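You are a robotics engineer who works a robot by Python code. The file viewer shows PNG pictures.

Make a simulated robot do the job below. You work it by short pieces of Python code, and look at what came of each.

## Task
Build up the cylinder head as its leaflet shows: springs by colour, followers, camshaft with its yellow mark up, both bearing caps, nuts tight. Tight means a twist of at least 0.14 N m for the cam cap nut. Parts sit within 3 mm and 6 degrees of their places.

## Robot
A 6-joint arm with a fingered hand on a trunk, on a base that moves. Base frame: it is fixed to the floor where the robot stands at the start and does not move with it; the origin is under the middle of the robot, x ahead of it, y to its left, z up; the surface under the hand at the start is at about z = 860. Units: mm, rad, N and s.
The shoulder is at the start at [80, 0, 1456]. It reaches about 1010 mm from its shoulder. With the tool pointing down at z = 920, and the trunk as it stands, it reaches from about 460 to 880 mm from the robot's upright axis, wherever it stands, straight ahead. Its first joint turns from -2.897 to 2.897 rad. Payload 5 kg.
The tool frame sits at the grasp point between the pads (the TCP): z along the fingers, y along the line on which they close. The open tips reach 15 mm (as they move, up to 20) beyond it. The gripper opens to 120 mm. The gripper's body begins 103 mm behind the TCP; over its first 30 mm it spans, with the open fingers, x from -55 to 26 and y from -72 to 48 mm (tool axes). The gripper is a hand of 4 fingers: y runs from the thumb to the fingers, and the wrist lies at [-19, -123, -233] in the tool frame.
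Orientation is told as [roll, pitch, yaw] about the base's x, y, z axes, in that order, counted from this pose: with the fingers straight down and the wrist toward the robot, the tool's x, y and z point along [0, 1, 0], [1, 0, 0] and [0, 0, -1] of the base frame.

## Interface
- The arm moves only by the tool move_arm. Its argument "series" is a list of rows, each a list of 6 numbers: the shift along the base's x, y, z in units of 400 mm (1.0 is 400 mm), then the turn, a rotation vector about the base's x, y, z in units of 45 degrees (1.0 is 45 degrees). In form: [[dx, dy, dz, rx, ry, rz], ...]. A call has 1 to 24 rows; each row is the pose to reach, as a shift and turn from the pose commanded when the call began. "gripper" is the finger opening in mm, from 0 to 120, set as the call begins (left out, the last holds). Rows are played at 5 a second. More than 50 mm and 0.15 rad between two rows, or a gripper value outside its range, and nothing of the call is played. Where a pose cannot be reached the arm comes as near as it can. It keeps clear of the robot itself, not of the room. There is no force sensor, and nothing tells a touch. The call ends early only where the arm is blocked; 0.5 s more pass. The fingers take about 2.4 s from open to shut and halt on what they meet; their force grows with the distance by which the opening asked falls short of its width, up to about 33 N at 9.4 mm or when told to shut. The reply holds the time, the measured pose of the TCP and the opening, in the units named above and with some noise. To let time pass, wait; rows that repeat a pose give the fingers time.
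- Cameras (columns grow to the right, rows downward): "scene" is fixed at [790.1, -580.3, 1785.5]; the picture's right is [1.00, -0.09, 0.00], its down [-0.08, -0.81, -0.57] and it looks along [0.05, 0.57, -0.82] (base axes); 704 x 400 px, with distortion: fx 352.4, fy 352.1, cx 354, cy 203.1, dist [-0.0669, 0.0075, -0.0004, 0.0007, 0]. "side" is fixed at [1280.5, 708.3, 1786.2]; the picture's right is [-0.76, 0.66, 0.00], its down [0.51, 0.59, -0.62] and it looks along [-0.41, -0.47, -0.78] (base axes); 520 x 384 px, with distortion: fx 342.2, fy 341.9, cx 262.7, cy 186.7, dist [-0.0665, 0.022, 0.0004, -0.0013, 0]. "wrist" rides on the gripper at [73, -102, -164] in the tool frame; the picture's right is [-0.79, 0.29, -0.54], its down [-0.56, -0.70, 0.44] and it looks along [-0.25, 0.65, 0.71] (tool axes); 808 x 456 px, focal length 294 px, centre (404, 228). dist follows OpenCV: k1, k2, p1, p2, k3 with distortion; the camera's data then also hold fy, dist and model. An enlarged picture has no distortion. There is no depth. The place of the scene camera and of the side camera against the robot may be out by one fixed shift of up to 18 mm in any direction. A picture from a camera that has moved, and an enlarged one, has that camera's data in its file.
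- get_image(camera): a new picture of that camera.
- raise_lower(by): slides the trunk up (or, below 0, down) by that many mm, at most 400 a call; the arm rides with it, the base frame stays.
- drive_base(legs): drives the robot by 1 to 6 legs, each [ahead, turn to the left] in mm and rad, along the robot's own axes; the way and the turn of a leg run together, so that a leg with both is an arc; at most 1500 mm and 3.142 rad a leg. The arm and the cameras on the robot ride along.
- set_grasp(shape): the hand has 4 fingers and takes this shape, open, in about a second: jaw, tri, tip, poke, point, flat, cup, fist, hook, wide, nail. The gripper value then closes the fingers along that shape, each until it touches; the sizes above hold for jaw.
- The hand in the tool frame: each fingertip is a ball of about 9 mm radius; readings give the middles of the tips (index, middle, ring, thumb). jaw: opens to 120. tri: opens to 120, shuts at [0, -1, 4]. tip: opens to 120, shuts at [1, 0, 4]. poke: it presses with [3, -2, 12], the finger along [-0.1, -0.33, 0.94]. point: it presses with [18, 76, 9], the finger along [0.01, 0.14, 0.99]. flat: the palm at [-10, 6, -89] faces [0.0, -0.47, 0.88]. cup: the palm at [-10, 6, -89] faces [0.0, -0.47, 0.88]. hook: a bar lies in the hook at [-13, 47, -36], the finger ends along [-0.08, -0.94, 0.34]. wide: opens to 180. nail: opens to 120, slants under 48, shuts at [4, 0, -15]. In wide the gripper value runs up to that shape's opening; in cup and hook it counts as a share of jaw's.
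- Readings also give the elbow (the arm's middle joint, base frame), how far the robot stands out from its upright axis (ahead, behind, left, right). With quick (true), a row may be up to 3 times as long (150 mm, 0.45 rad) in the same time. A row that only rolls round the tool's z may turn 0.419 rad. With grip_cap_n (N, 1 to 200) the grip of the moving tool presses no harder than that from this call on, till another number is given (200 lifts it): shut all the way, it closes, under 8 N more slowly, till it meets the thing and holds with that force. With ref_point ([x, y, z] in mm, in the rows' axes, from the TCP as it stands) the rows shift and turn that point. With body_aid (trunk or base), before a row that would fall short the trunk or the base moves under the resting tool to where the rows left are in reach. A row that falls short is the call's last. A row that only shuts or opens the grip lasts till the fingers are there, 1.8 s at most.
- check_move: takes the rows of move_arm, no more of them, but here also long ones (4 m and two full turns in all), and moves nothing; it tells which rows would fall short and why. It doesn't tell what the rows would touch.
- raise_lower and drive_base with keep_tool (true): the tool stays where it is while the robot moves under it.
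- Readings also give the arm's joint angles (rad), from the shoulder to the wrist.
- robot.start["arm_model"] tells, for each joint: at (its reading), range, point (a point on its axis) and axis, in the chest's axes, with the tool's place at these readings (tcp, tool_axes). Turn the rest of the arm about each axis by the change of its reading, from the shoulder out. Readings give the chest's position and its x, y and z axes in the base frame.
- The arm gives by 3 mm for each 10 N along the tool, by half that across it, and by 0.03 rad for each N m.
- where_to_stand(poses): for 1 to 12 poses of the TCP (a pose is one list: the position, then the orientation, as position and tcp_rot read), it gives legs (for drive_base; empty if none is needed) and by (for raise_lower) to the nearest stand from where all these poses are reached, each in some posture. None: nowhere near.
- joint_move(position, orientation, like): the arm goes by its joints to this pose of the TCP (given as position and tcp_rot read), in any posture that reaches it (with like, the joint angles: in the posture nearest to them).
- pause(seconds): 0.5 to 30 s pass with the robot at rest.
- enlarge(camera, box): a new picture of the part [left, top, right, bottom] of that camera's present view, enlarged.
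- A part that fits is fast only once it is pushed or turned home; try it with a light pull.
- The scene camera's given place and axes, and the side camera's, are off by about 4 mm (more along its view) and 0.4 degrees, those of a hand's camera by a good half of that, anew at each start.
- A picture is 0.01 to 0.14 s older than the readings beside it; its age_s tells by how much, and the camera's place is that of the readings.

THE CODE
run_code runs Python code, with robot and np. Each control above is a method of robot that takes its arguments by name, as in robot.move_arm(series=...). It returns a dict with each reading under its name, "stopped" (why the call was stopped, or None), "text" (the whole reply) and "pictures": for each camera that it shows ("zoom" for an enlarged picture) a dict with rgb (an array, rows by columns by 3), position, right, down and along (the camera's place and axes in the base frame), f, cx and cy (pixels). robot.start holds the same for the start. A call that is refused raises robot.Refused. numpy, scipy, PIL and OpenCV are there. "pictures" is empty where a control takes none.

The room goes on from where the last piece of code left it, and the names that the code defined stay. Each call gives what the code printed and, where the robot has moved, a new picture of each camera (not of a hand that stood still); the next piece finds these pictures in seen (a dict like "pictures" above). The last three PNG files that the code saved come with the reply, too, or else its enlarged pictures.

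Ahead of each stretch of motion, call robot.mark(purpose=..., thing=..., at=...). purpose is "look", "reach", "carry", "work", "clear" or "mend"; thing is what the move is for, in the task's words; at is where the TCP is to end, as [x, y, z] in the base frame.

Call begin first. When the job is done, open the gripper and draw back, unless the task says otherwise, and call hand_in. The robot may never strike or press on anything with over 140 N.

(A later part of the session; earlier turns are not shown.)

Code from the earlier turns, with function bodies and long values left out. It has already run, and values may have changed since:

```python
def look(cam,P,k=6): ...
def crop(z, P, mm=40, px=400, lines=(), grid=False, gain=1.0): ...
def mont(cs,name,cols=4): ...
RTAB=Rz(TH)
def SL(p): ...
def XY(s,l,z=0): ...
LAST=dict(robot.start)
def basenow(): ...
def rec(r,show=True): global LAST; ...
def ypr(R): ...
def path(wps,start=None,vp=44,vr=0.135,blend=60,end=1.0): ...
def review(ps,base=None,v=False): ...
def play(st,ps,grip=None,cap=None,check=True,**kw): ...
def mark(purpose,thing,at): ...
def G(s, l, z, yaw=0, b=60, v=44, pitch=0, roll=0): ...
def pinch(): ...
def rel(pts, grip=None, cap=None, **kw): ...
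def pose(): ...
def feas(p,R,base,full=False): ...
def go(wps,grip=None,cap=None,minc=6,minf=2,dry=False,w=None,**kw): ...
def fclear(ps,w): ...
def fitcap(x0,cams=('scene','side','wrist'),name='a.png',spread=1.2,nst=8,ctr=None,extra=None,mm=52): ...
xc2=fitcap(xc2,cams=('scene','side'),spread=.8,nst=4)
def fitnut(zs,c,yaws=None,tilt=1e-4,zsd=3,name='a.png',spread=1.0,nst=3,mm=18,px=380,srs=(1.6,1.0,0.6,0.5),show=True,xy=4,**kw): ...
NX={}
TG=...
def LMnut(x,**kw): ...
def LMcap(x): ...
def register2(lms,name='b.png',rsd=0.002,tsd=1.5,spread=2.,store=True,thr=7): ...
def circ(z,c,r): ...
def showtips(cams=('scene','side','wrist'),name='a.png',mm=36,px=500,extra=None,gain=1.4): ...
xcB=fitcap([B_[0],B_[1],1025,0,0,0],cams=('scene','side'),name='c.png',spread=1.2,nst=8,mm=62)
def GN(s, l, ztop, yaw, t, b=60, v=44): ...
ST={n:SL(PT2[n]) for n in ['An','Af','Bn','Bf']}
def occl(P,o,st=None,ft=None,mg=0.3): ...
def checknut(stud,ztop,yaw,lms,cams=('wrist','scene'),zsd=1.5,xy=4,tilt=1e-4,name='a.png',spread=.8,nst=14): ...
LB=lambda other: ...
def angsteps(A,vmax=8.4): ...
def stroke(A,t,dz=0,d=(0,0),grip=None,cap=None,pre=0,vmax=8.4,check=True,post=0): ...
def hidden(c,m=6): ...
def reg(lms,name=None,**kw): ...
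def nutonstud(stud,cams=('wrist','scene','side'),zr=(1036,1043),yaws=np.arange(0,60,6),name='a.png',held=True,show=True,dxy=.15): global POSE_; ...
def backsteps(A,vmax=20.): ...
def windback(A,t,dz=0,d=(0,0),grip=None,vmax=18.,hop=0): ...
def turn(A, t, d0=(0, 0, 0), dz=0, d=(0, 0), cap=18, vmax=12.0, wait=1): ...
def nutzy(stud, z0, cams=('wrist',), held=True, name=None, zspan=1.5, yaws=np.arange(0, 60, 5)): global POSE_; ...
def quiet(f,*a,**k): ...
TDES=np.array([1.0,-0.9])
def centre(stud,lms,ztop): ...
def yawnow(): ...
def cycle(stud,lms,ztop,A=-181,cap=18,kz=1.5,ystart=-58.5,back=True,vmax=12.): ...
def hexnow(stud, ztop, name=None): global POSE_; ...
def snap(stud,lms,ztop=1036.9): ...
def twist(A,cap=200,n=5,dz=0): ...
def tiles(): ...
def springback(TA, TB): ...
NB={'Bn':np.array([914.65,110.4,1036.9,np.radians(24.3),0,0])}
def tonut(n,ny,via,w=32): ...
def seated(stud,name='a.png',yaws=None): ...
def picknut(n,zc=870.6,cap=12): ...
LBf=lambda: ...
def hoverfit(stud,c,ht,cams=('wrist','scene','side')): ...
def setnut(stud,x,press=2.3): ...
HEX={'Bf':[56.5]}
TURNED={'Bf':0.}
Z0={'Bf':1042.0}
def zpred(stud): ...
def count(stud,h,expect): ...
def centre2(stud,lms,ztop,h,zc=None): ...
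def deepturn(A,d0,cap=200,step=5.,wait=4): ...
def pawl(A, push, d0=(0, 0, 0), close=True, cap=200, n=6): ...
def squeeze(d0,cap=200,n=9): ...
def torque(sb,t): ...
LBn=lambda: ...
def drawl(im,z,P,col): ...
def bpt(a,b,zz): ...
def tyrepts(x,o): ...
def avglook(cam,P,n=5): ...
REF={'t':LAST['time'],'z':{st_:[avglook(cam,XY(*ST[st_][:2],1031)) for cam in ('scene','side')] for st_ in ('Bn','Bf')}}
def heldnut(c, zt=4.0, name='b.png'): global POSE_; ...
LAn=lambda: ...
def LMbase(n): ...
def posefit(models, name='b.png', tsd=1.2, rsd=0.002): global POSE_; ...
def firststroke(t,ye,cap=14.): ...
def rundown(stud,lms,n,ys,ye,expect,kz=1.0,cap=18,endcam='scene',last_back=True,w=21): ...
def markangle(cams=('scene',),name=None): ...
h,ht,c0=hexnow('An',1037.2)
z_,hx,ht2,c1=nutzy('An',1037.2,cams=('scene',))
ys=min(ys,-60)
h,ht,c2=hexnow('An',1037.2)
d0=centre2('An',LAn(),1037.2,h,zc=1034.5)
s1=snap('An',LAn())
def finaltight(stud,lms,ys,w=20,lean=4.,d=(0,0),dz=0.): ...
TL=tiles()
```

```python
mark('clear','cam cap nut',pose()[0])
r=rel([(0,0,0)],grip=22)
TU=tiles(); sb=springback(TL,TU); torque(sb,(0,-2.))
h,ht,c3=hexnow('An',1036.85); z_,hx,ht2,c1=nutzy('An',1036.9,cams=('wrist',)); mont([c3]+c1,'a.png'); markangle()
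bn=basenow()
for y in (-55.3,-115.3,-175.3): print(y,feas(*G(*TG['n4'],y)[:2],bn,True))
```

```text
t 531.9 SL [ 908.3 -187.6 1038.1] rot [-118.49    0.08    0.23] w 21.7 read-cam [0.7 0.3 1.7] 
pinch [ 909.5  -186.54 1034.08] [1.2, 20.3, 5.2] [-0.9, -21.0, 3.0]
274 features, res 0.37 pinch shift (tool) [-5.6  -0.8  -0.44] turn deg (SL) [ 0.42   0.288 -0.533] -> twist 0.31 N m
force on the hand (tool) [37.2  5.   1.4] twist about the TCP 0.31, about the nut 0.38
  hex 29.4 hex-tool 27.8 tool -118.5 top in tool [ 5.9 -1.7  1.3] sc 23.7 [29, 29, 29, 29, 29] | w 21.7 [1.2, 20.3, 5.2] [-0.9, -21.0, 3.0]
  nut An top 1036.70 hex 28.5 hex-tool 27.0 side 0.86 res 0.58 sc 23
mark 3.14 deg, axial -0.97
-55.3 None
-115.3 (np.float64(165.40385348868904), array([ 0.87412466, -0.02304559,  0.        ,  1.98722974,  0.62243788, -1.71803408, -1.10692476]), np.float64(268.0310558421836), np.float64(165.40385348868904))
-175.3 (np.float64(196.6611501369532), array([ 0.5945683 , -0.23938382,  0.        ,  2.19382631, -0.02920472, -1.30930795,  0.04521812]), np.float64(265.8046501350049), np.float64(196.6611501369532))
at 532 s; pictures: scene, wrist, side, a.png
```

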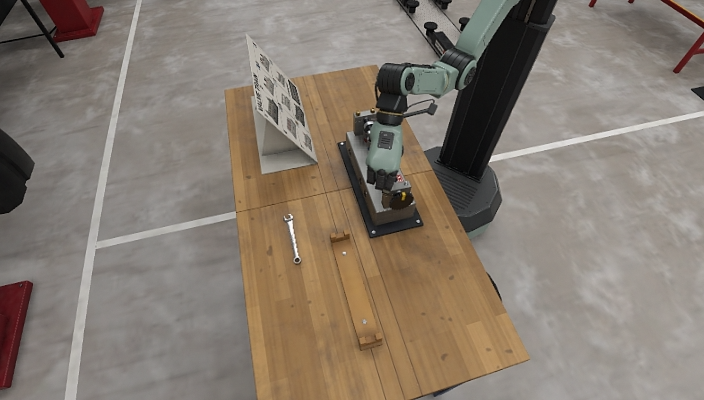

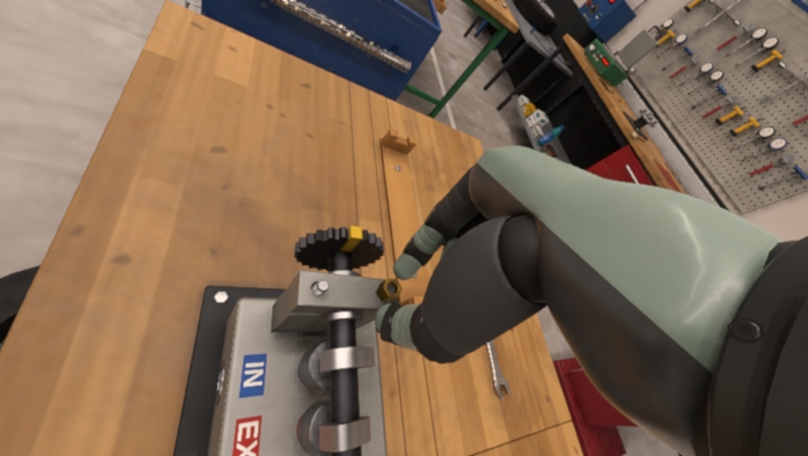

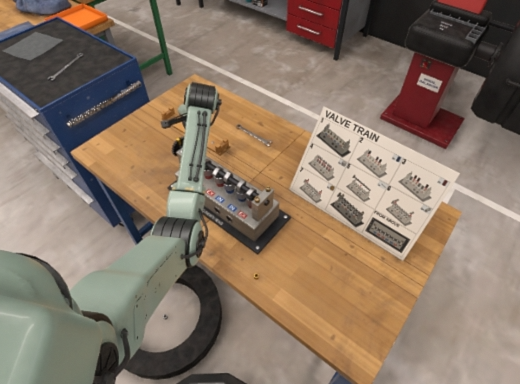

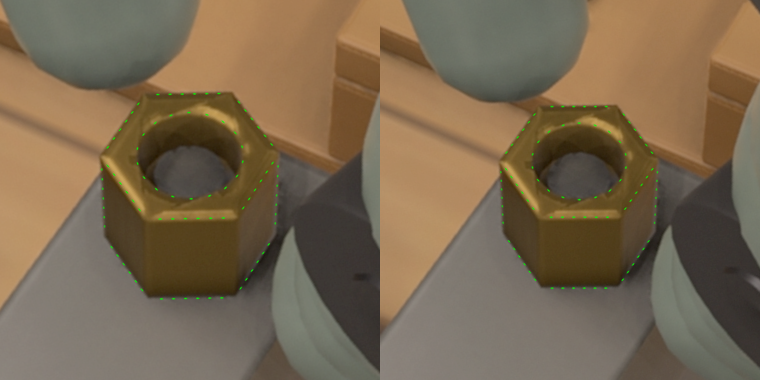

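```python
NB['An']=np.array([914.75,-189.7,1036.85,np.radians(29.3),0,0])
n='n4'; ny=np.degrees(NX[n][3])%60-120; c=pinch()
wps=[G(c[0],c[1],1062,yawnow(),b=12,v=25),G(985,-135,1062,-122,b=50),G(1058,-10,985,-125,b=80),G(NX[n][0],NX[n][1]-6,915,ny,b=40),G(NX[n][0],NX[n][1],875.5,ny,v=20)]
go(wps,w=32,dry=True); _,ps=path(wps); print([np.round(SL(p)).tolist() for p,R in ps])
st_,ps=path(wps); cl=review(ps); assert all(x is not None and x>20 for x in cl) and min(fclear(ps,32)[1:])>8
mark('reach','cam cap nut',wps[-1][0])
r=play(st_,ps,grip=27); print(pinch())
f=register2([LMnut(NX['n4']),LMcap(xcB),LMnut(NB['Bf'])],name='a.png',tsd=1.0,rsd=.002); print('nut-pinch',np.round(NX[n][:3]-pinch(),2),ypr(pose()[1]))
markangle(cams=('scene','side'))
def creep(st_):
    zs=[avglook(cam,XY(*ST[st_][:2],1031)) for cam in ('scene','side')]
    x=fitnut(zs,NB[st_][:3],yaws=[np.degrees(NB[st_][3])],name=None,nst=2,spread=.2,srs=(.7,.5,.4)); return zs
cs=[]
for st_ in ('Bn','Bf','An'):
    print(st_,end=' '); zs=creep(st_); cs+=[crop(z,XY(*ST[st_][:2],1031),16,300,gain=1.3) for z in zs]
    if st_=='An': REF['z']['An']=zs
mont(cs,'b.png',6)
```

```text
15 rows clear [135, 143, 152, 162, 167, 171, 172, 168, 160, 159, 167, 180, 182, 174, 168] max dq [0.12 0.1  0.   0.18 0.07 0.08 0.13]
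fingers clear [16, 18, 23, 35, 63, 62, 52, 49, 50, 37, 32, 40, 51, 51, 49]
[[908.0, -188.0, 1051.0], [922.0, -178.0, 1066.0], [957.0, -154.0, 1066.0], [987.0, -125.0, 1057.0], [1010.0, -92.0, 1039.0], [1029.0, -58.0, 1018.0], [1045.0, -22.0, 999.0], [1056.0, 16.0, 982.0], [1064.0, 56.0, 966.0], [1068.0, 97.0, 952.0], [1073.0, 138.0, 938.0], [1076.0, 175.0, 924.0], [1078.0, 192.0, 910.0], [1078.0, 198.0, 892.0], [1078.0, 200.0, 880.0]]
15 rows clear [135, 143, 152, 162, 167, 171, 172, 168, 160, 159, 167, 180, 182, 174, 168] max dq [0.12 0.1  0.   0.18 0.07 0.08 0.13]
t 535.3 SL [1078.5  200.6  879.5] rot [-115.4    -0.29   -0.03] w 30.0 read-cam [-1.   3.  -1.7] 
[1079.58748837  201.74441606  875.44705331]
  lm [1080.  201.  866.] off [ 0.4  -1.53] sc 18.2 dist 217
  lm [ 938.  111. 1015.] off [ 0.95 -0.19] sc 16.8 dist 294
  lm [ 963.  110. 1031.] off [ 0.7  -0.59] sc 28.0 dist 273
view fix SL [ 1.61  0.38 -0.11] deg [ 0.05 -0.01  0.06] res [0.07 0.31 0.27]
nut-pinch [-1.68 -1.23 -3.45] [-115.34864506   -0.23418993   -0.04970917]
mark 3.45 deg, axial -0.99
Bn [ 914.8   110.52 1036.8 ] yaw 24.5 tilt [ 0. -0.] res 0.44 [57.6 57.5]
Bf [ 962.57  110.34 1036.78] yaw 30.7 tilt [ 0. -0.] res 0.56 [59.9 59.8]
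An [ 914.92 -189.46 1036.78] yaw 28.4 tilt [ 0. -0.] res 0.57 [58.2 57.9]
at 535 s; pictures: scene, wrist, side, a.png, b.png
```

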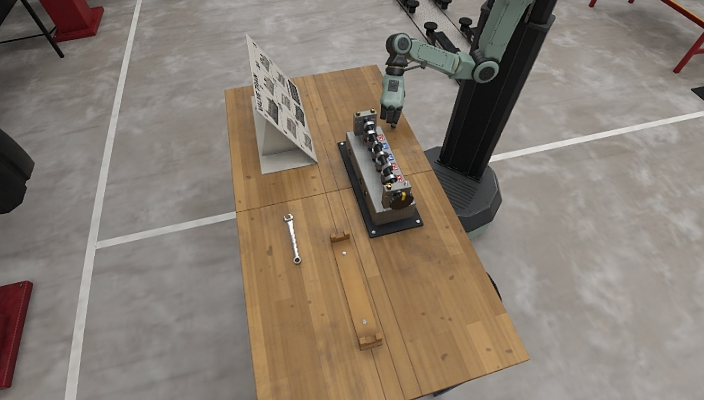

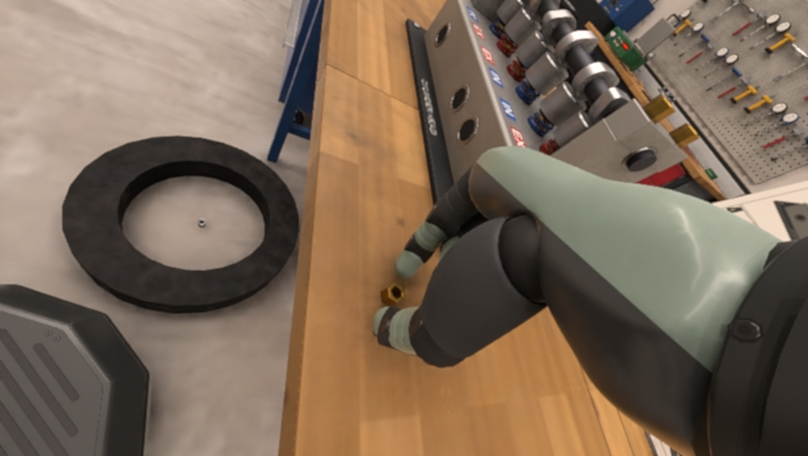

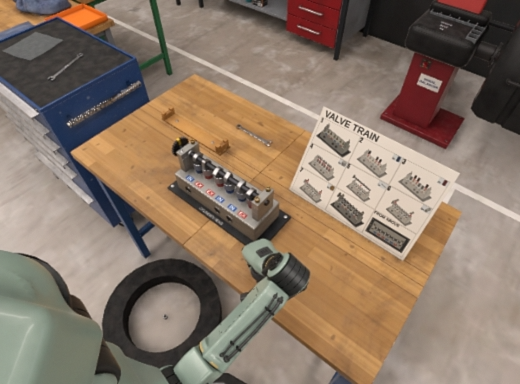

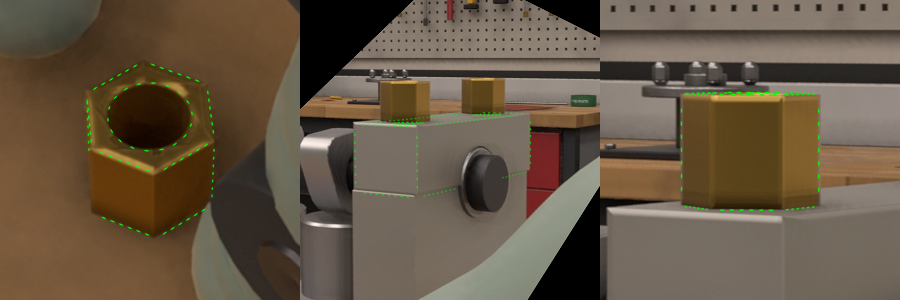

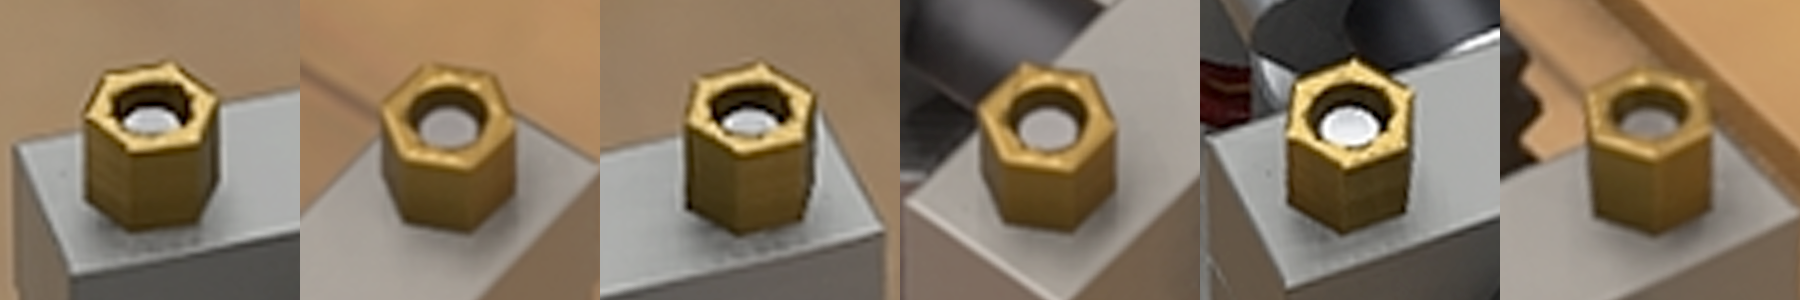

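```python
r=picknut('n4',zc=870.4)
f=register2([LMcap(xcB),LMnut(NB['Bf'])],name=None,tsd=1.0,rsd=.002); print(pinch())
xn,tn=heldnut(NX['n4'],zt=float((pose()[1].T@(XY(*NX['n4'][:3])-pose()[0]))[2]))
print(tn); showtips(cams=('scene','wrist'));
```

```text
corr [-1.62  0.06 -4.87]
t 537.0 SL [1077.1  199.5  875.8] rot [-115.53   -0.31   -0.3 ] w 6.0 read-cam [-0.6  2.3 -0.1] 
pinch [1078.22  200.61  871.83] [3.1, 11.2, 4.6] [-0.4, -14.4, 3.9]
  lm [ 938.  111. 1015.] off [0.2  1.02] sc 16.6 dist 292
  lm [ 963.  110. 1031.] off [-0.07  0.46] sc 28.7 dist 271
view fix SL [0.32 0.07 0.6 ] deg [-0.01  0.03 -0.01] res [0.31 0.32]
[1078.43888099  200.66654748  872.49883322]
nut [1078.03  198.92  871.83] in tool [0.89 0.25] hex-tool 10.0 sc 20.4
[0.89264806 0.24924418 4.67410826]
at 537 s; pictures: scene, wrist, side, b.png, a.png
```

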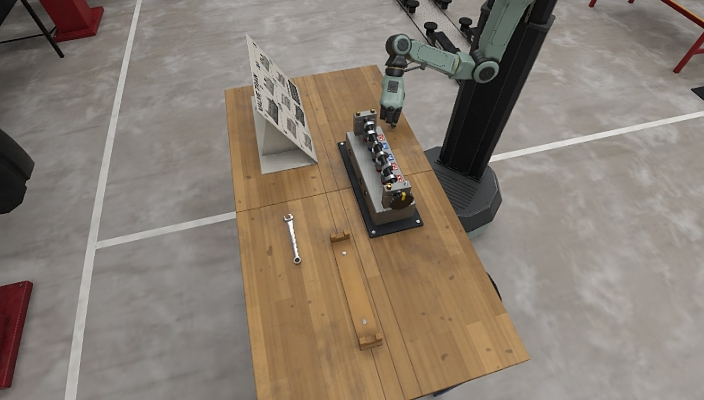

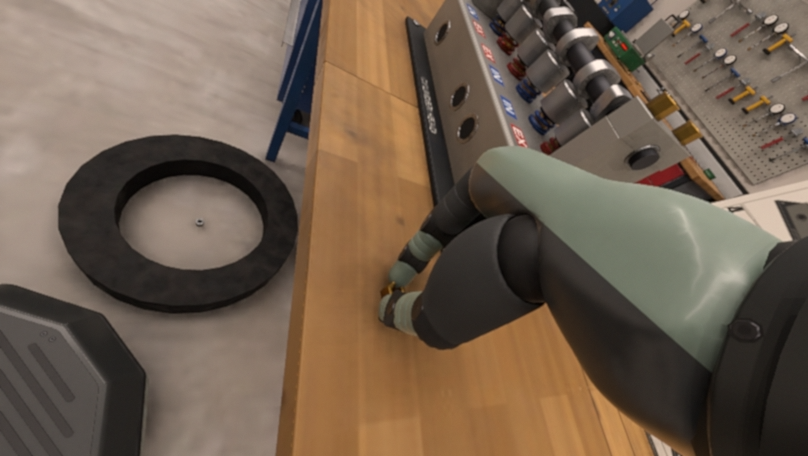

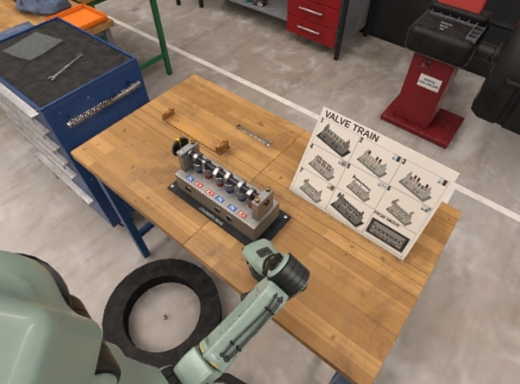

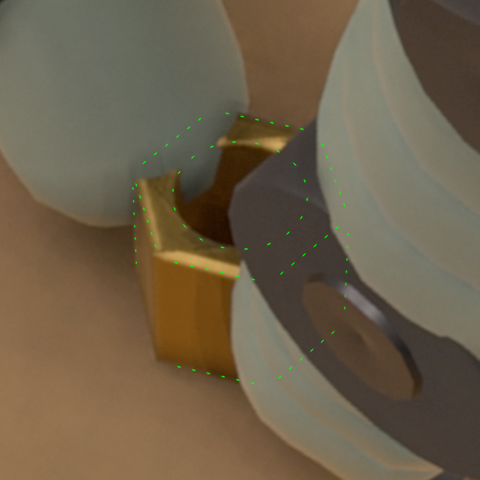

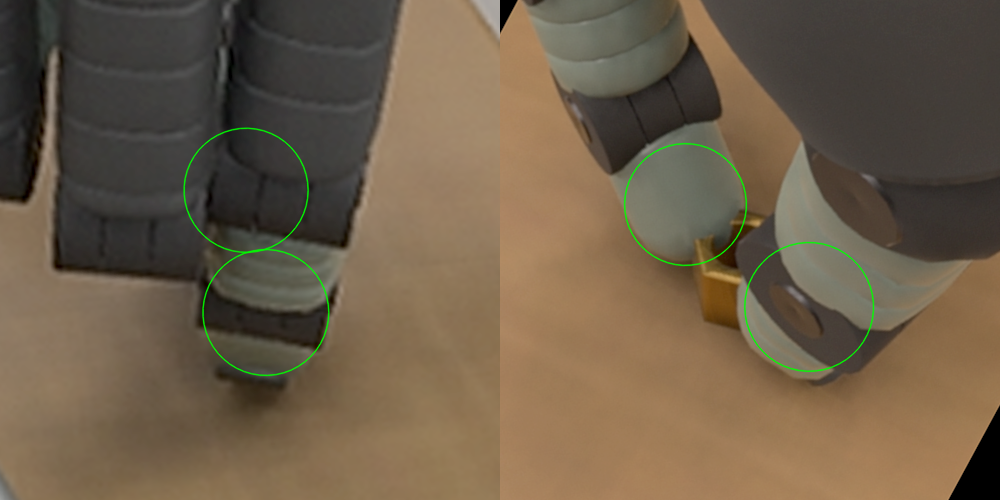

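```python
y0=yawnow(); sA=ST['Af']; tn=np.array([tn[0],tn[1],4.4])
wps=[GN(xn[0],xn[1],893,y0,tn,b=10,v=10),GN(1070,150,925,y0,tn,b=50),GN(1025,-70,1005,-105,tn,b=70),GN(985,-170,1060,-74,tn,b=30),GN(sA[0]+2,sA[1]+1,1061,-54,tn,b=8),GN(*sA[:2],1052,-47,tn,v=10)]
go(wps,w=13,dry=True); _,ps=path(wps); print([np.round(SL(p)).tolist() for p,R in ps])
mark('carry','cam cap nut',wps[-1][0])
go(wps,w=13,minf=8)
LAf=lambda:[LMcap(xc2),LMnut(NB['An'])]
f=register2(LAf(),name='c.png',tsd=1.2,rsd=.002)
posefit([LMcap(xc2),LMnut(NB['An']),LMbase('Af')])
p,R=pose(); xn2,tn2=heldnut(SL(p+R@tn),zt=4.4,name='a.png'); print('to stud',np.round(ST['Af']-xn2[:3],2),LAST['joint angles'])
```

```text
18 rows clear [172, 176, 178, 164, 148, 139, 137, 139, 140, 137, 132, 130, 132, 136, 141, 151, 159, 161] max dq [0.1  0.1  0.   0.17 0.05 0.02 0.16]
fingers clear [49, 51, 44, 25, 30, 37, 42, 44, 51, 61, 50, 40, 27, 22, 20, 19, 14, 11]
[[1077.0, 200.0, 885.0], [1077.0, 198.0, 895.0], [1075.0, 185.0, 907.0], [1070.0, 154.0, 925.0], [1062.0, 114.0, 942.0], [1054.0, 74.0, 957.0], [1045.0, 33.0, 972.0], [1037.0, -7.0, 987.0], [1028.0, -47.0, 1002.0], [1018.0, -80.0, 1017.0], [1009.0, -107.0, 1030.0], [999.0, -132.0, 1044.0], [989.0, -156.0, 1057.0], [980.0, -172.0, 1063.0], [972.0, -181.0, 1065.0], [966.0, -187.0, 1064.0], [962.0, -190.0, 1059.0], [962.0, -190.0, 1056.0]]
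18 rows clear [172, 176, 178, 164, 148, 139, 137, 139, 140, 137, 132, 130, 132, 136, 141, 151, 159, 161] max dq [0.1  0.1  0.   0.17 0.05 0.02 0.16]
fingers clear [49, 51, 44, 25, 30, 37, 42, 44, 51, 61, 50, 40, 27, 22, 20, 19, 14, 11]
t 541.1 SL [ 960.5 -190.1 1054.8] rot [-46.84   0.08   0.25] w 5.2 read-cam [ 0.2  1.6 -0.2] 
pinch [ 959.84 -188.67 1050.85]
  lm [ 939. -189. 1015.] off [ 2.39 -0.6 ] sc 17.3 dist 239
  lm [ 915. -190. 1031.] off [ 2.14 -0.15] sc 26.6 dist 228
view fix SL [2.17 0.54 0.85] deg [ 0.03 -0.02  0.05] res [0.39 0.36]
view fix [1.1  0.91 1.04] [0.01 0.02 0.6 ] n [76, 54, 20]
nut [ 962.9  -187.91 1051.47] in tool [ 0.8  -0.73] hex-tool 5.9 sc 17.4
to stud [ -0.22  -1.76 -16.85] [0.164, 1.061, 0.0, 0.723, 0.661, -1.862, -1.595]
at 541 s; pictures: scene, wrist, side, c.png, b.png, a.png
```

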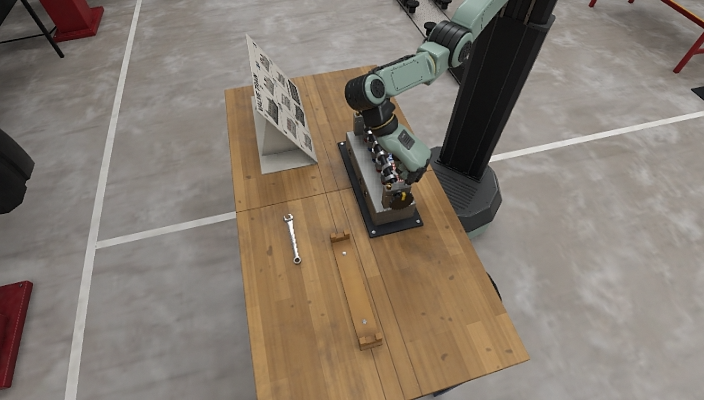

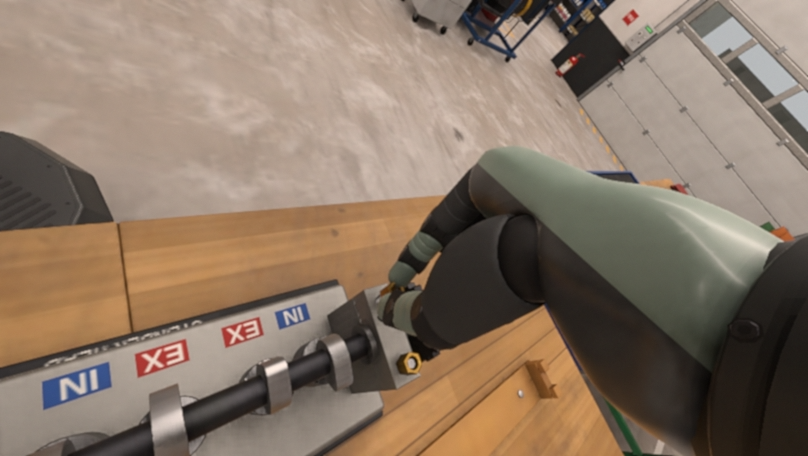

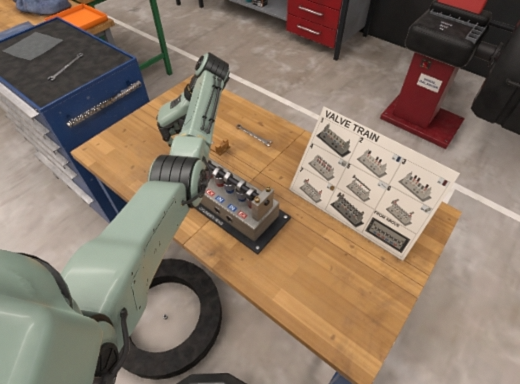

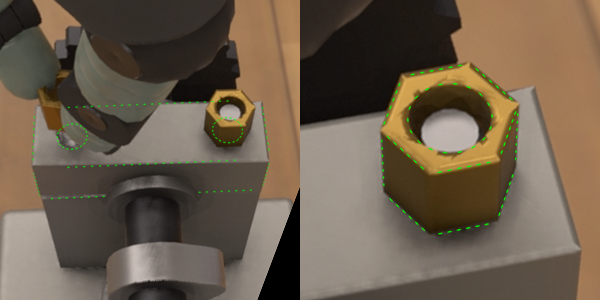

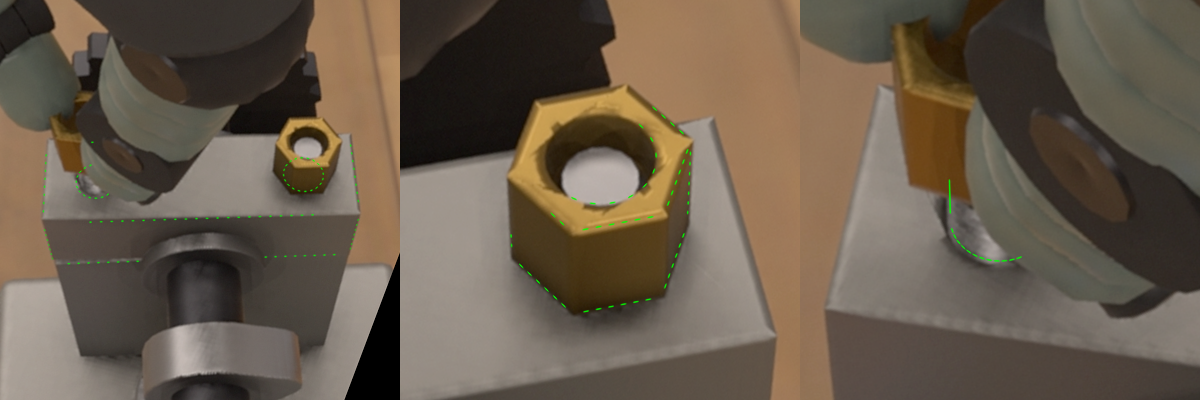

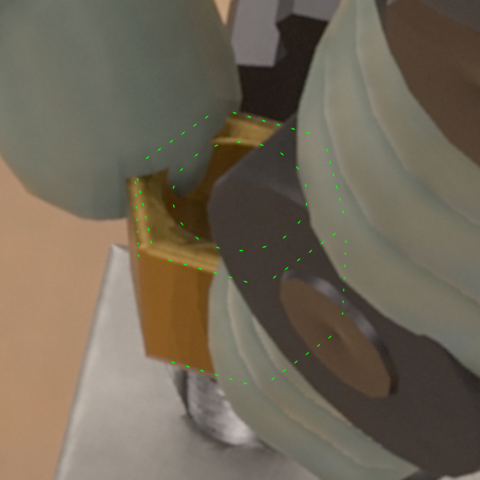

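```python
NB['An']=np.array([914.85,-189.6,1036.8,np.radians(28.8),0,0])
f=register2([LMnut(NB['An'])],name=None,tsd=.6,rsd=.001)
posefit([LMnut(NB['An']),LMbase('Af')],name=None,tsd=.6,rsd=.001)
p,R=pose(); xw,tw=heldnut(SL(p+R@tn),zt=4.4,name=None); print('to stud',np.round(ST['Af']-xw[:3],2))
xcA=fitcap(xc2,cams=('scene','wrist'),name='b.png',spread=.5,nst=6,mm=56)
xn2,tn2=hoverfit('Af',xw[:3],6,cams=('wrist','scene'))
```

```text
lm [ 915. -190. 1031.] off [ 2.22 -0.28] sc 26.8 dist 228
view fix SL [2.08 0.04 0.41] deg [ 0.01 -0.03  0.02] res [0.1]
view fix [ 2.12 -0.12 -0.02] [ 0.01 -0.02  0.02] n [54, 24]
nut [ 963.43 -189.14 1050.42] in tool [ 1.24 -0.28] hex-tool 4.7 sc 16.8
to stud [ -0.75  -0.52 -15.8 ]
[ 938.94 -189.5  1024.59] deg [-1.98  0.05  0.85] res 0.72 [37.7 37.7 37.7 37.7]
[ 963.23 -188.56 1051.26] yaw 16.3 tilt [-0.  0.] res 0.51 [33.7 33.5 33.5 33.4]
nut top in tool [ 1.49 -0.84  3.56] hex-tool yaw 3.1
to stud [ -0.55  -1.11 -16.65]
at 541 s; pictures: b.png, a.png
```

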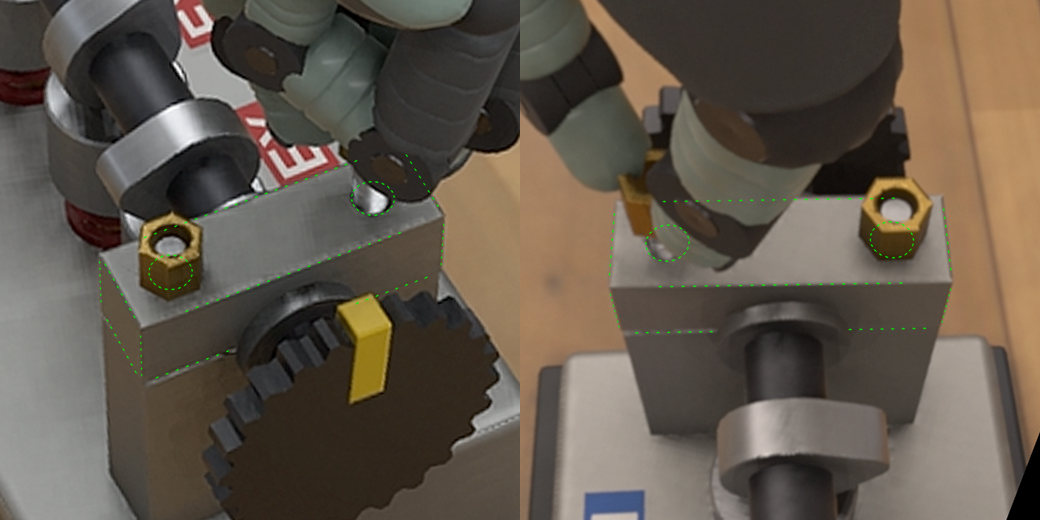

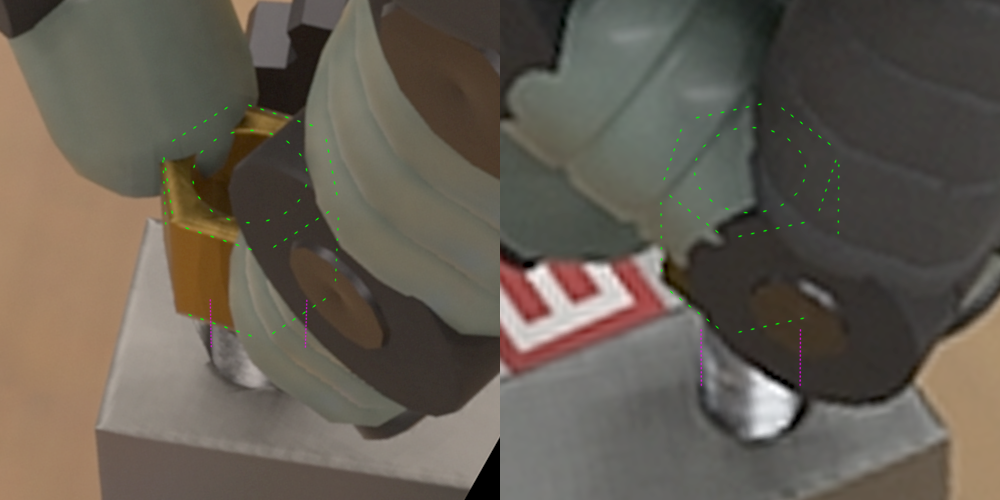

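```python
xcA=np.array([938.94,-189.5,1024.75,np.radians(-1.9),0,0]); LAf=lambda:[LMcap(xcA),LMnut(NB['An'])]
xs=np.r_[ST['Af'][0]+.1+.55,ST['Af'][1]+1.0,1051.2]
r=setnut('Af',xs,press=2.3)
f=register2(LAf(),name=None,tsd=.8,rsd=.001); posefit([LMcap(xcA),LMnut(NB['An'])],name=None,tsd=.8,rsd=.001)
p,R=pose(); xn3,tn3=heldnut(SL(p+R@tn),zt=4.0,name='b.png'); print('to stud',np.round(ST['Af']-xn3[:3],2),pinch())
z_,hx,ht,c1=nutzy('Af',1042.1,cams=('wrist',)); P=XY(*ST['Af'][:2],1034); mont(c1+[crop(look('scene',P,6),P,26,380,gain=1.4),crop(look('wrist',P,3),P,50,380,gain=1.6)],'a.png')
```

```text
corr [-0.55 -1.  ] 11.4
t 542.2 SL [ 962.  -191.2 1046.2] rot [-46.78   0.07   0.18] w 5.2 read-cam [-0.   1.9 -1.9] 
pinch [ 961.37 -189.8  1042.25] [3.1, 11.9, 5.1] [1.0, -14.3, 4.1]
  lm [ 939. -190. 1015.] off [-0.31 -0.72] sc 15.5 dist 231
  lm [ 915. -190. 1031.] off [-0.11 -0.73] sc 26.6 dist 220
view fix SL [-0.    0.67 -0.14] deg [ 0.02  0.02 -0.01] res [0.2  0.14]
view fix [-0.03  0.57 -0.34] [ 0.02  0.02 -0.  ] n [65, 44]
nut [ 962.53 -189.45 1041.87] in tool [ 1.22 -0.44] hex-tool -3.4 sc 17.9
to stud [ 0.14 -0.21 -7.25] [ 961.28274291 -189.17413837 1041.87002649]
  nut Af top 1041.44 hex 9.0 hex-tool -4.2 side 0.09 res 0.79 sc 17
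at 542 s; pictures: scene, wrist, side, b.png, a.png
```

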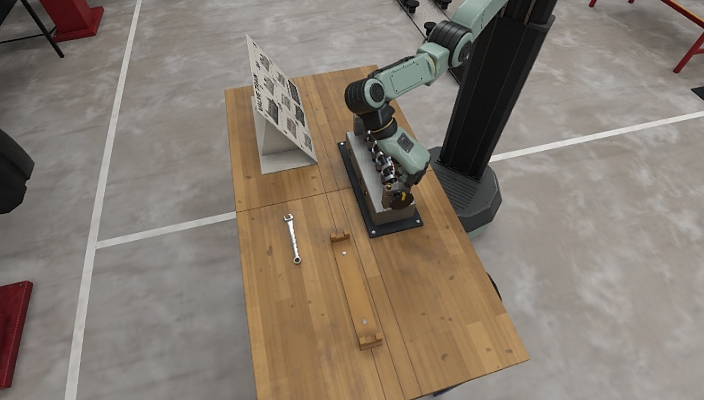

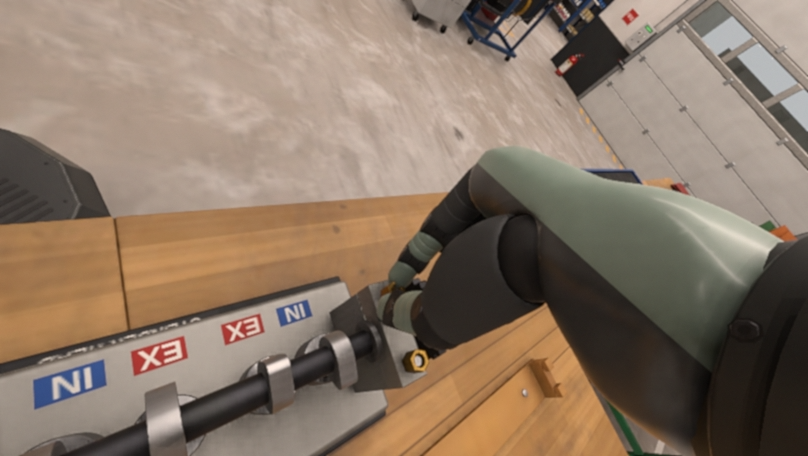

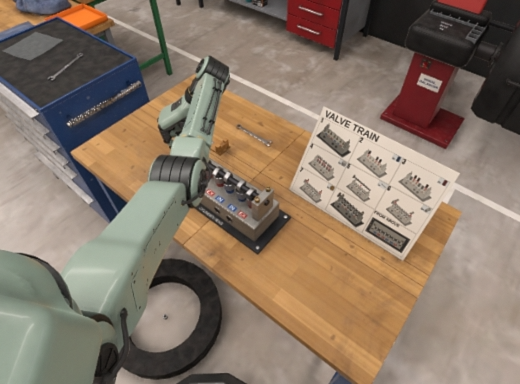

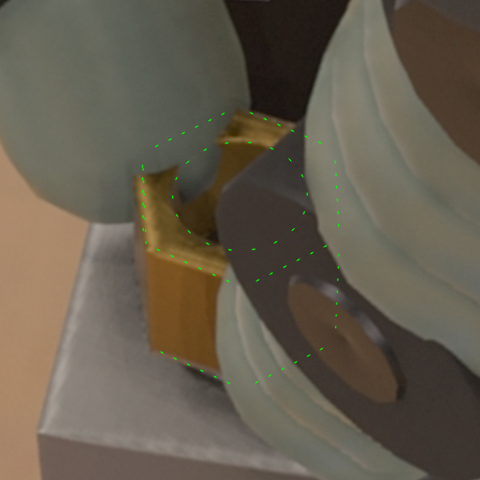

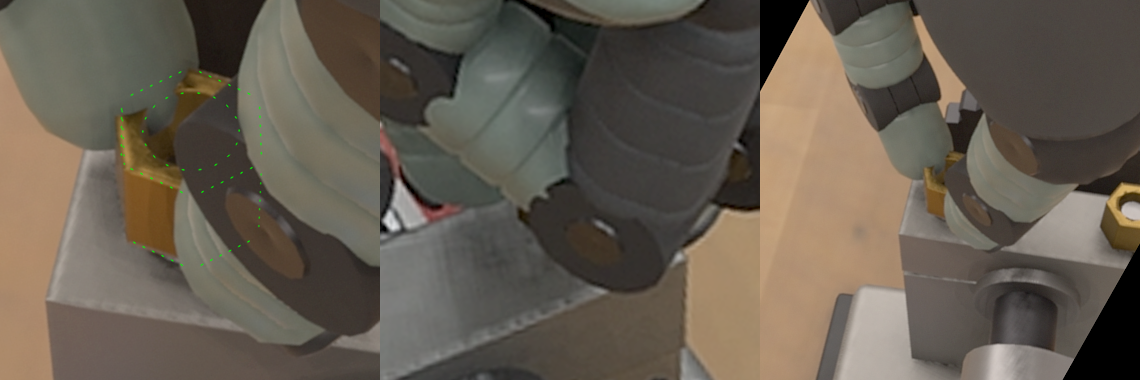

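```python
def rundown(stud,lms,n,ys,ye,expect,kz=1.0,cap=18,endcam='scene',last_back=True,w=20,hop=4.5):
    cs=[]
    for k in range(n):
        h,ht,c0=hexnow(stud,zpred(stud)-expect/360*1.25); d=count(stud,h,expect)
        if abs(d-expect)>20 or abs(ht)>20: print('look!'); cs.append(c0); mont(cs,'a.png',4); return None
        d0=centre2(stud,lms,zpred(stud),h); A=ye-yawnow(); expect=round(-A/60)*60
        mark('work','cam cap nut',XY(*ST[stud][:2],zpred(stud)+1))
        r=turn(A,TDES,d0=d0,dz=kz,cap=cap,wait=3); assert not r['stopped']
        print('  grip',r['gripper_width'],r['fingertips'][0],r['fingertips'][3])
        z_,hx,ht2,c1=nutzy(stud,zpred(stud)-expect/360*1.25,cams=(endcam,),zspan=.75); cs+=[c0]+c1; markangle()
        if abs(r['fingertips'][3][0])>3.5 or r['fingertips'][0][1]-r['fingertips'][3][1]<22: print('fingers flexed or slipped'); break
        if k<n-1 or last_back:
            r=windback(ys-yawnow(),TDES,dz=-kz,grip=w,vmax=13.,hop=hop); assert not r['stopped']
    mont(cs,'a.png',4); return expect
mark('work','cam cap nut',pose()[0]); ZMIN=1036.9
HEX['Af']=[14.]; TURNED['Af']=0.; Z0['Af']=1042.0
r=firststroke(tn3,-231); print(LAST['joint angles'],LAST['fingertips'][0],LAST['fingertips'][3])
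z_,hx,ht2,c2=nutzy('Af',1041.4,cams=('scene',),name='b.png'); markangle()
assert abs(z_-1041.4)<.6 and abs(LAST['fingertips'][3][0])<3.5
r=windback(-47-yawnow(),TDES,dz=-1.5,grip=20,vmax=13.,hop=4.5); markangle()
ex=rundown('Af',LAf(),1,-47,-231,180); markangle()
```

```text
t 546.4 SL [ 960.9 -188.4 1043.7] rot [128.66  -0.02   0.09] w 6.4 read-cam [3.3 0.5 1.3] 
[-0.19, 0.906, 0.0, 1.011, -0.693, -1.986, 1.543] [2.2, 11.8, 5.4] [0.3, -13.7, 3.2]
  nut Af top 1041.36 hex 9.1 hex-tool 0.5 side 0.23 res 1.09 sc 26
mark 2.68 deg, axial -1.08
t 551.0 SL [ 962.7 -189.8 1042.2] rot [-46.59   0.15  -0.  ] w 22.3 read-cam [ 0.4  1.2 -1.1] 
mark 3.08 deg, axial -0.84
  hex 11.2 hex-tool -2.2 tool -46.6 top in tool [ 0.1 -0.5  1.2] sc 19.8 [11, 11, 11, 10, 12] | w 22.3 [1.4, 20.0, 4.0] [0.1, -20.4, 4.1]
  turned 183, in all 183, top should be 1041.37
  at [ 963.12 -188.7  1038.72] yaw -46.6 fix [ 0.5 -0.2  0.5] -> d0 [-0.34 -0.96 -0.36]
t 555.4 SL [ 962.5 -185.9 1040.9] rot [128.76   0.14   0.12] w 7.2 read-cam [ 2.9 -0.1  0.1] 
  grip 7.2 [5.0, 10.7, 5.1] [1.3, -14.9, 3.5]
  nut Af top 1041.10 hex 27.9 hex-tool 19.1 side 0.20 res 0.70 sc 24
mark 2.68 deg, axial -1.08
t 560.1 SL [ 962.7 -192.8 1042. ] rot [-46.71   0.19  -0.  ] w 17.8 read-cam [-0.3  1.4 -0.8] 
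mark 3.09 deg, axial -0.84
at 560 s; pictures: scene, wrist, side, b.png, a.png
```

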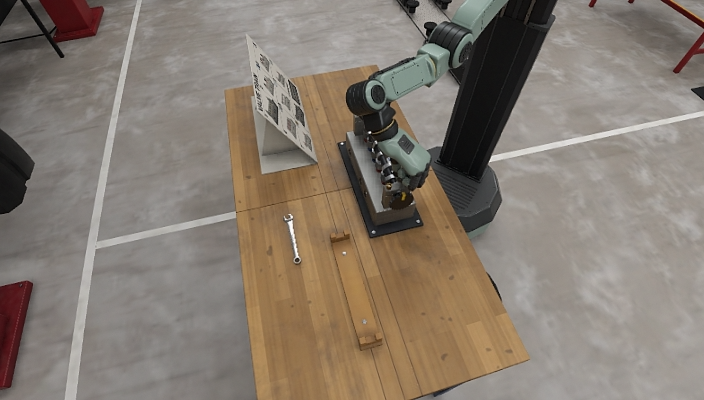

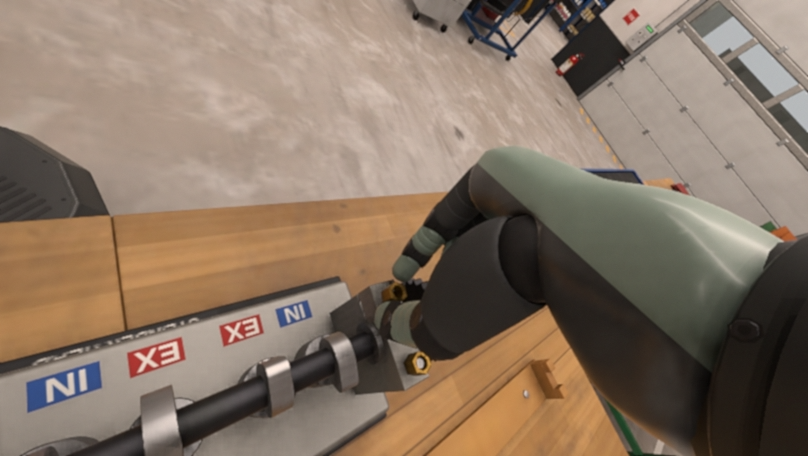

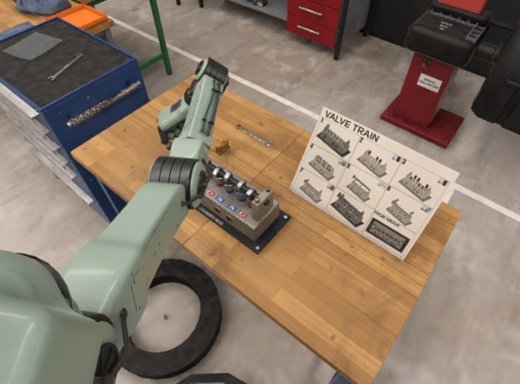

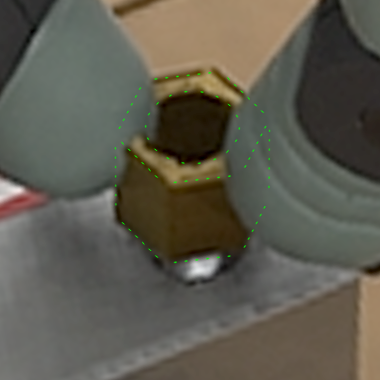

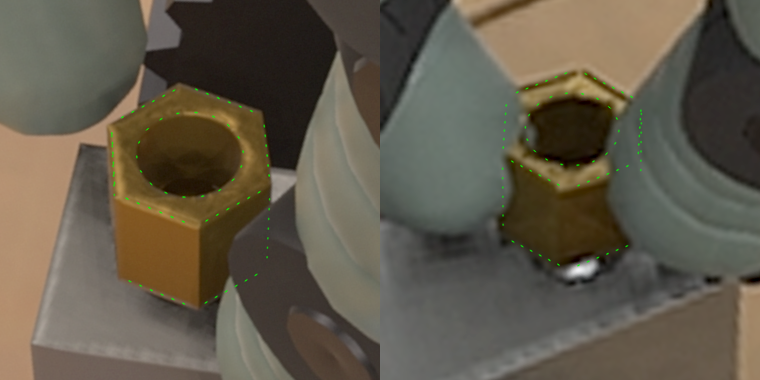

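```python
def turn(A,t,d0=(0,0,0),dz=0,d=(0,0),cap=18,vmax=12.,wait=1,a0=0.):
    p,R=pose(); ref=R@np.array([t[0],t[1],0.]); a=backsteps(A-a0,vmax); dd=RTAB@np.array([d[0],d[1],dz]); e=RTAB@np.array(d0,float)
    rws=[[float(x) for x in (*(e/400),0,0,a0/45)]]*(1+wait)+[[float(x) for x in (*((e+dd*x_/(A-a0))/400),0,0,(a0+x_)/45)] for x_ in a]
    kw=dict(series=rws,ref_point=[float(x) for x in ref]); c=robot.check_move(**kw)
    if 'every row is in reach' not in c['text']: raise RuntimeError(c['text'])
    return rec(robot.move_arm(gripper=0.,grip_cap_n=float(cap),**kw))
def rundown(stud,lms,n,ys,ye,expect,kz=1.0,cap=18,endcam='scene',last_back=True,w=20,hop=4.5,ymax=-41,dl=-1.):
    cs=[]
    for k in range(n):
        h,ht,c0=hexnow(stud,zpred(stud)-expect/360*1.25); d=count(stud,h,expect)
        if abs(d-expect)>24 or abs(ht)>20: print('look!'); cs.append(c0); mont(cs,'a.png',4); return None
        d0=centre2(stud,lms,zpred(stud),h); y=yawnow(); A=ye-y; expect=round(-A/60)*60; a0=float(np.clip(ht-2,-6,min(7,ymax-y))) if abs(ht-2)>4 else 0.
        mark('work','cam cap nut',XY(*ST[stud][:2],zpred(stud)+1))
        r=turn(A,TDES,d0=d0,dz=kz,d=(0,dl),cap=cap,wait=4,a0=a0); assert not r['stopped']
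        print('  grip',r['gripper_width'],r['fingertips'][0],r['fingertips'][3])
        z_,hx,ht2,c1=nutzy(stud,zpred(stud)-expect/360*1.25,cams=(endcam,),zspan=.75); cs+=[c0]+c1; markangle()
        if abs(r['fingertips'][3][0])>3.5 or r['fingertips'][0][1]-r['fingertips'][3][1]<22: print('fingers flexed or slipped'); break
        if k<n-1 or last_back:
            r=windback(ys-yawnow(),TDES,dz=-kz,d=(0,-dl),grip=w,vmax=13.,hop=hop); assert not r['stopped']
    mont(cs,'a.png',4); return expect
ex=rundown('Af',LAf(),3,-47,-231,ex)
```

```text
hex 18.9 hex-tool 5.7 tool -46.7 top in tool [ 1.5 -2.4  1. ] sc 20.0 [19, 19, 20, 20, 20] | w 17.8 [1.7, 19.0, 5.1] [0.4, -20.4, 3.4]
  turned 172, in all 355, top should be 1040.77
  at [ 963.45 -191.   1037.86] yaw -46.7 fix [ 0.7  0.3 -0. ] -> d0 [-0.68  1.34 -0.09]
t 565.0 SL [ 960.6 -187.6 1040.7] rot [128.77  -0.24   0.47] w 6.2 read-cam [1.1 1.7 1.1] 
  grip 6.2 [3.1, 11.4, 4.4] [-1.0, -15.9, 3.1]
  nut Af top 1040.40 hex 32.9 hex-tool 24.2 side -0.19 res 0.70 sc 23
mark 2.68 deg, axial -1.08
t 569.7 SL [ 960.  -190.6 1041.1] rot [-46.83   0.58   0.29] w 20.2 read-cam [0.1 0.9 1.1] 
  hex 19.5 hex-tool 6.3 tool -46.8 top in tool [ 2.  -0.2  1.5] sc 18.5 [19, 20, 20, 20, 20] | w 20.2 [0.6, 18.8, 5.2] [-0.1, -20.4, 2.9]
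  turned 179, in all 535, top should be 1040.14
  at [ 961.51 -189.61 1037.99] yaw -46.8 fix [ 1.4 -0.3  0.8] -> d0 [ 1.26 -0.05 -0.85]
t 574.7 SL [ 960.9 -187.5 1039.8] rot [128.55   0.05   0.32] w 9.4 read-cam [ 1.9 -0.5  1.5] 
  grip 9.4 [2.0, 11.0, 4.5] [-1.5, -14.4, 1.5]
  nut Af top 1039.88 hex 25.2 hex-tool 16.6 side -0.02 res 0.91 sc 24
mark 2.66 deg, axial -1.08
t 579.4 SL [ 961.7 -190.9 1040.7] rot [-46.53   0.16   0.05] w 19.2 read-cam [-0.1  1.1  0.1] 
  hex 17.0 hex-tool 3.6 tool -46.5 top in tool [ 0.9 -0.7  1.2] sc 20.8 [17, 11, 19, 10, 14] | w 19.2 [2.3, 18.6, 4.8] [0.3, -19.3, 3.5]
  turned 182, in all 717, top should be 1039.51
  at [ 962.62 -189.39 1037.23] yaw -46.5 fix [0.9 0.1 0.6] -> d0 [ 0.16 -0.28 -0.33]
t 584.8 SL [ 962.7 -185.3 1040.4] rot [128.82   0.11   0.51] w 7.9 read-cam [ 1.6 -1.1  0.2] 
  grip 7.9 [4.9, 11.3, 4.8] [2.6, -13.3, 2.8]
  nut Af top 1039.11 hex 21.7 hex-tool 12.9 side 0.57 res 1.13 sc 23
mark 2.49 deg, axial -1.10
t 589.5 SL [ 962.5 -190.5 1040.6] rot [-46.68  -0.04   0.15] w 20.5 read-cam [ 1.   1.4 -1.3]
at 589 s; pictures: scene, wrist, side, a.png
```

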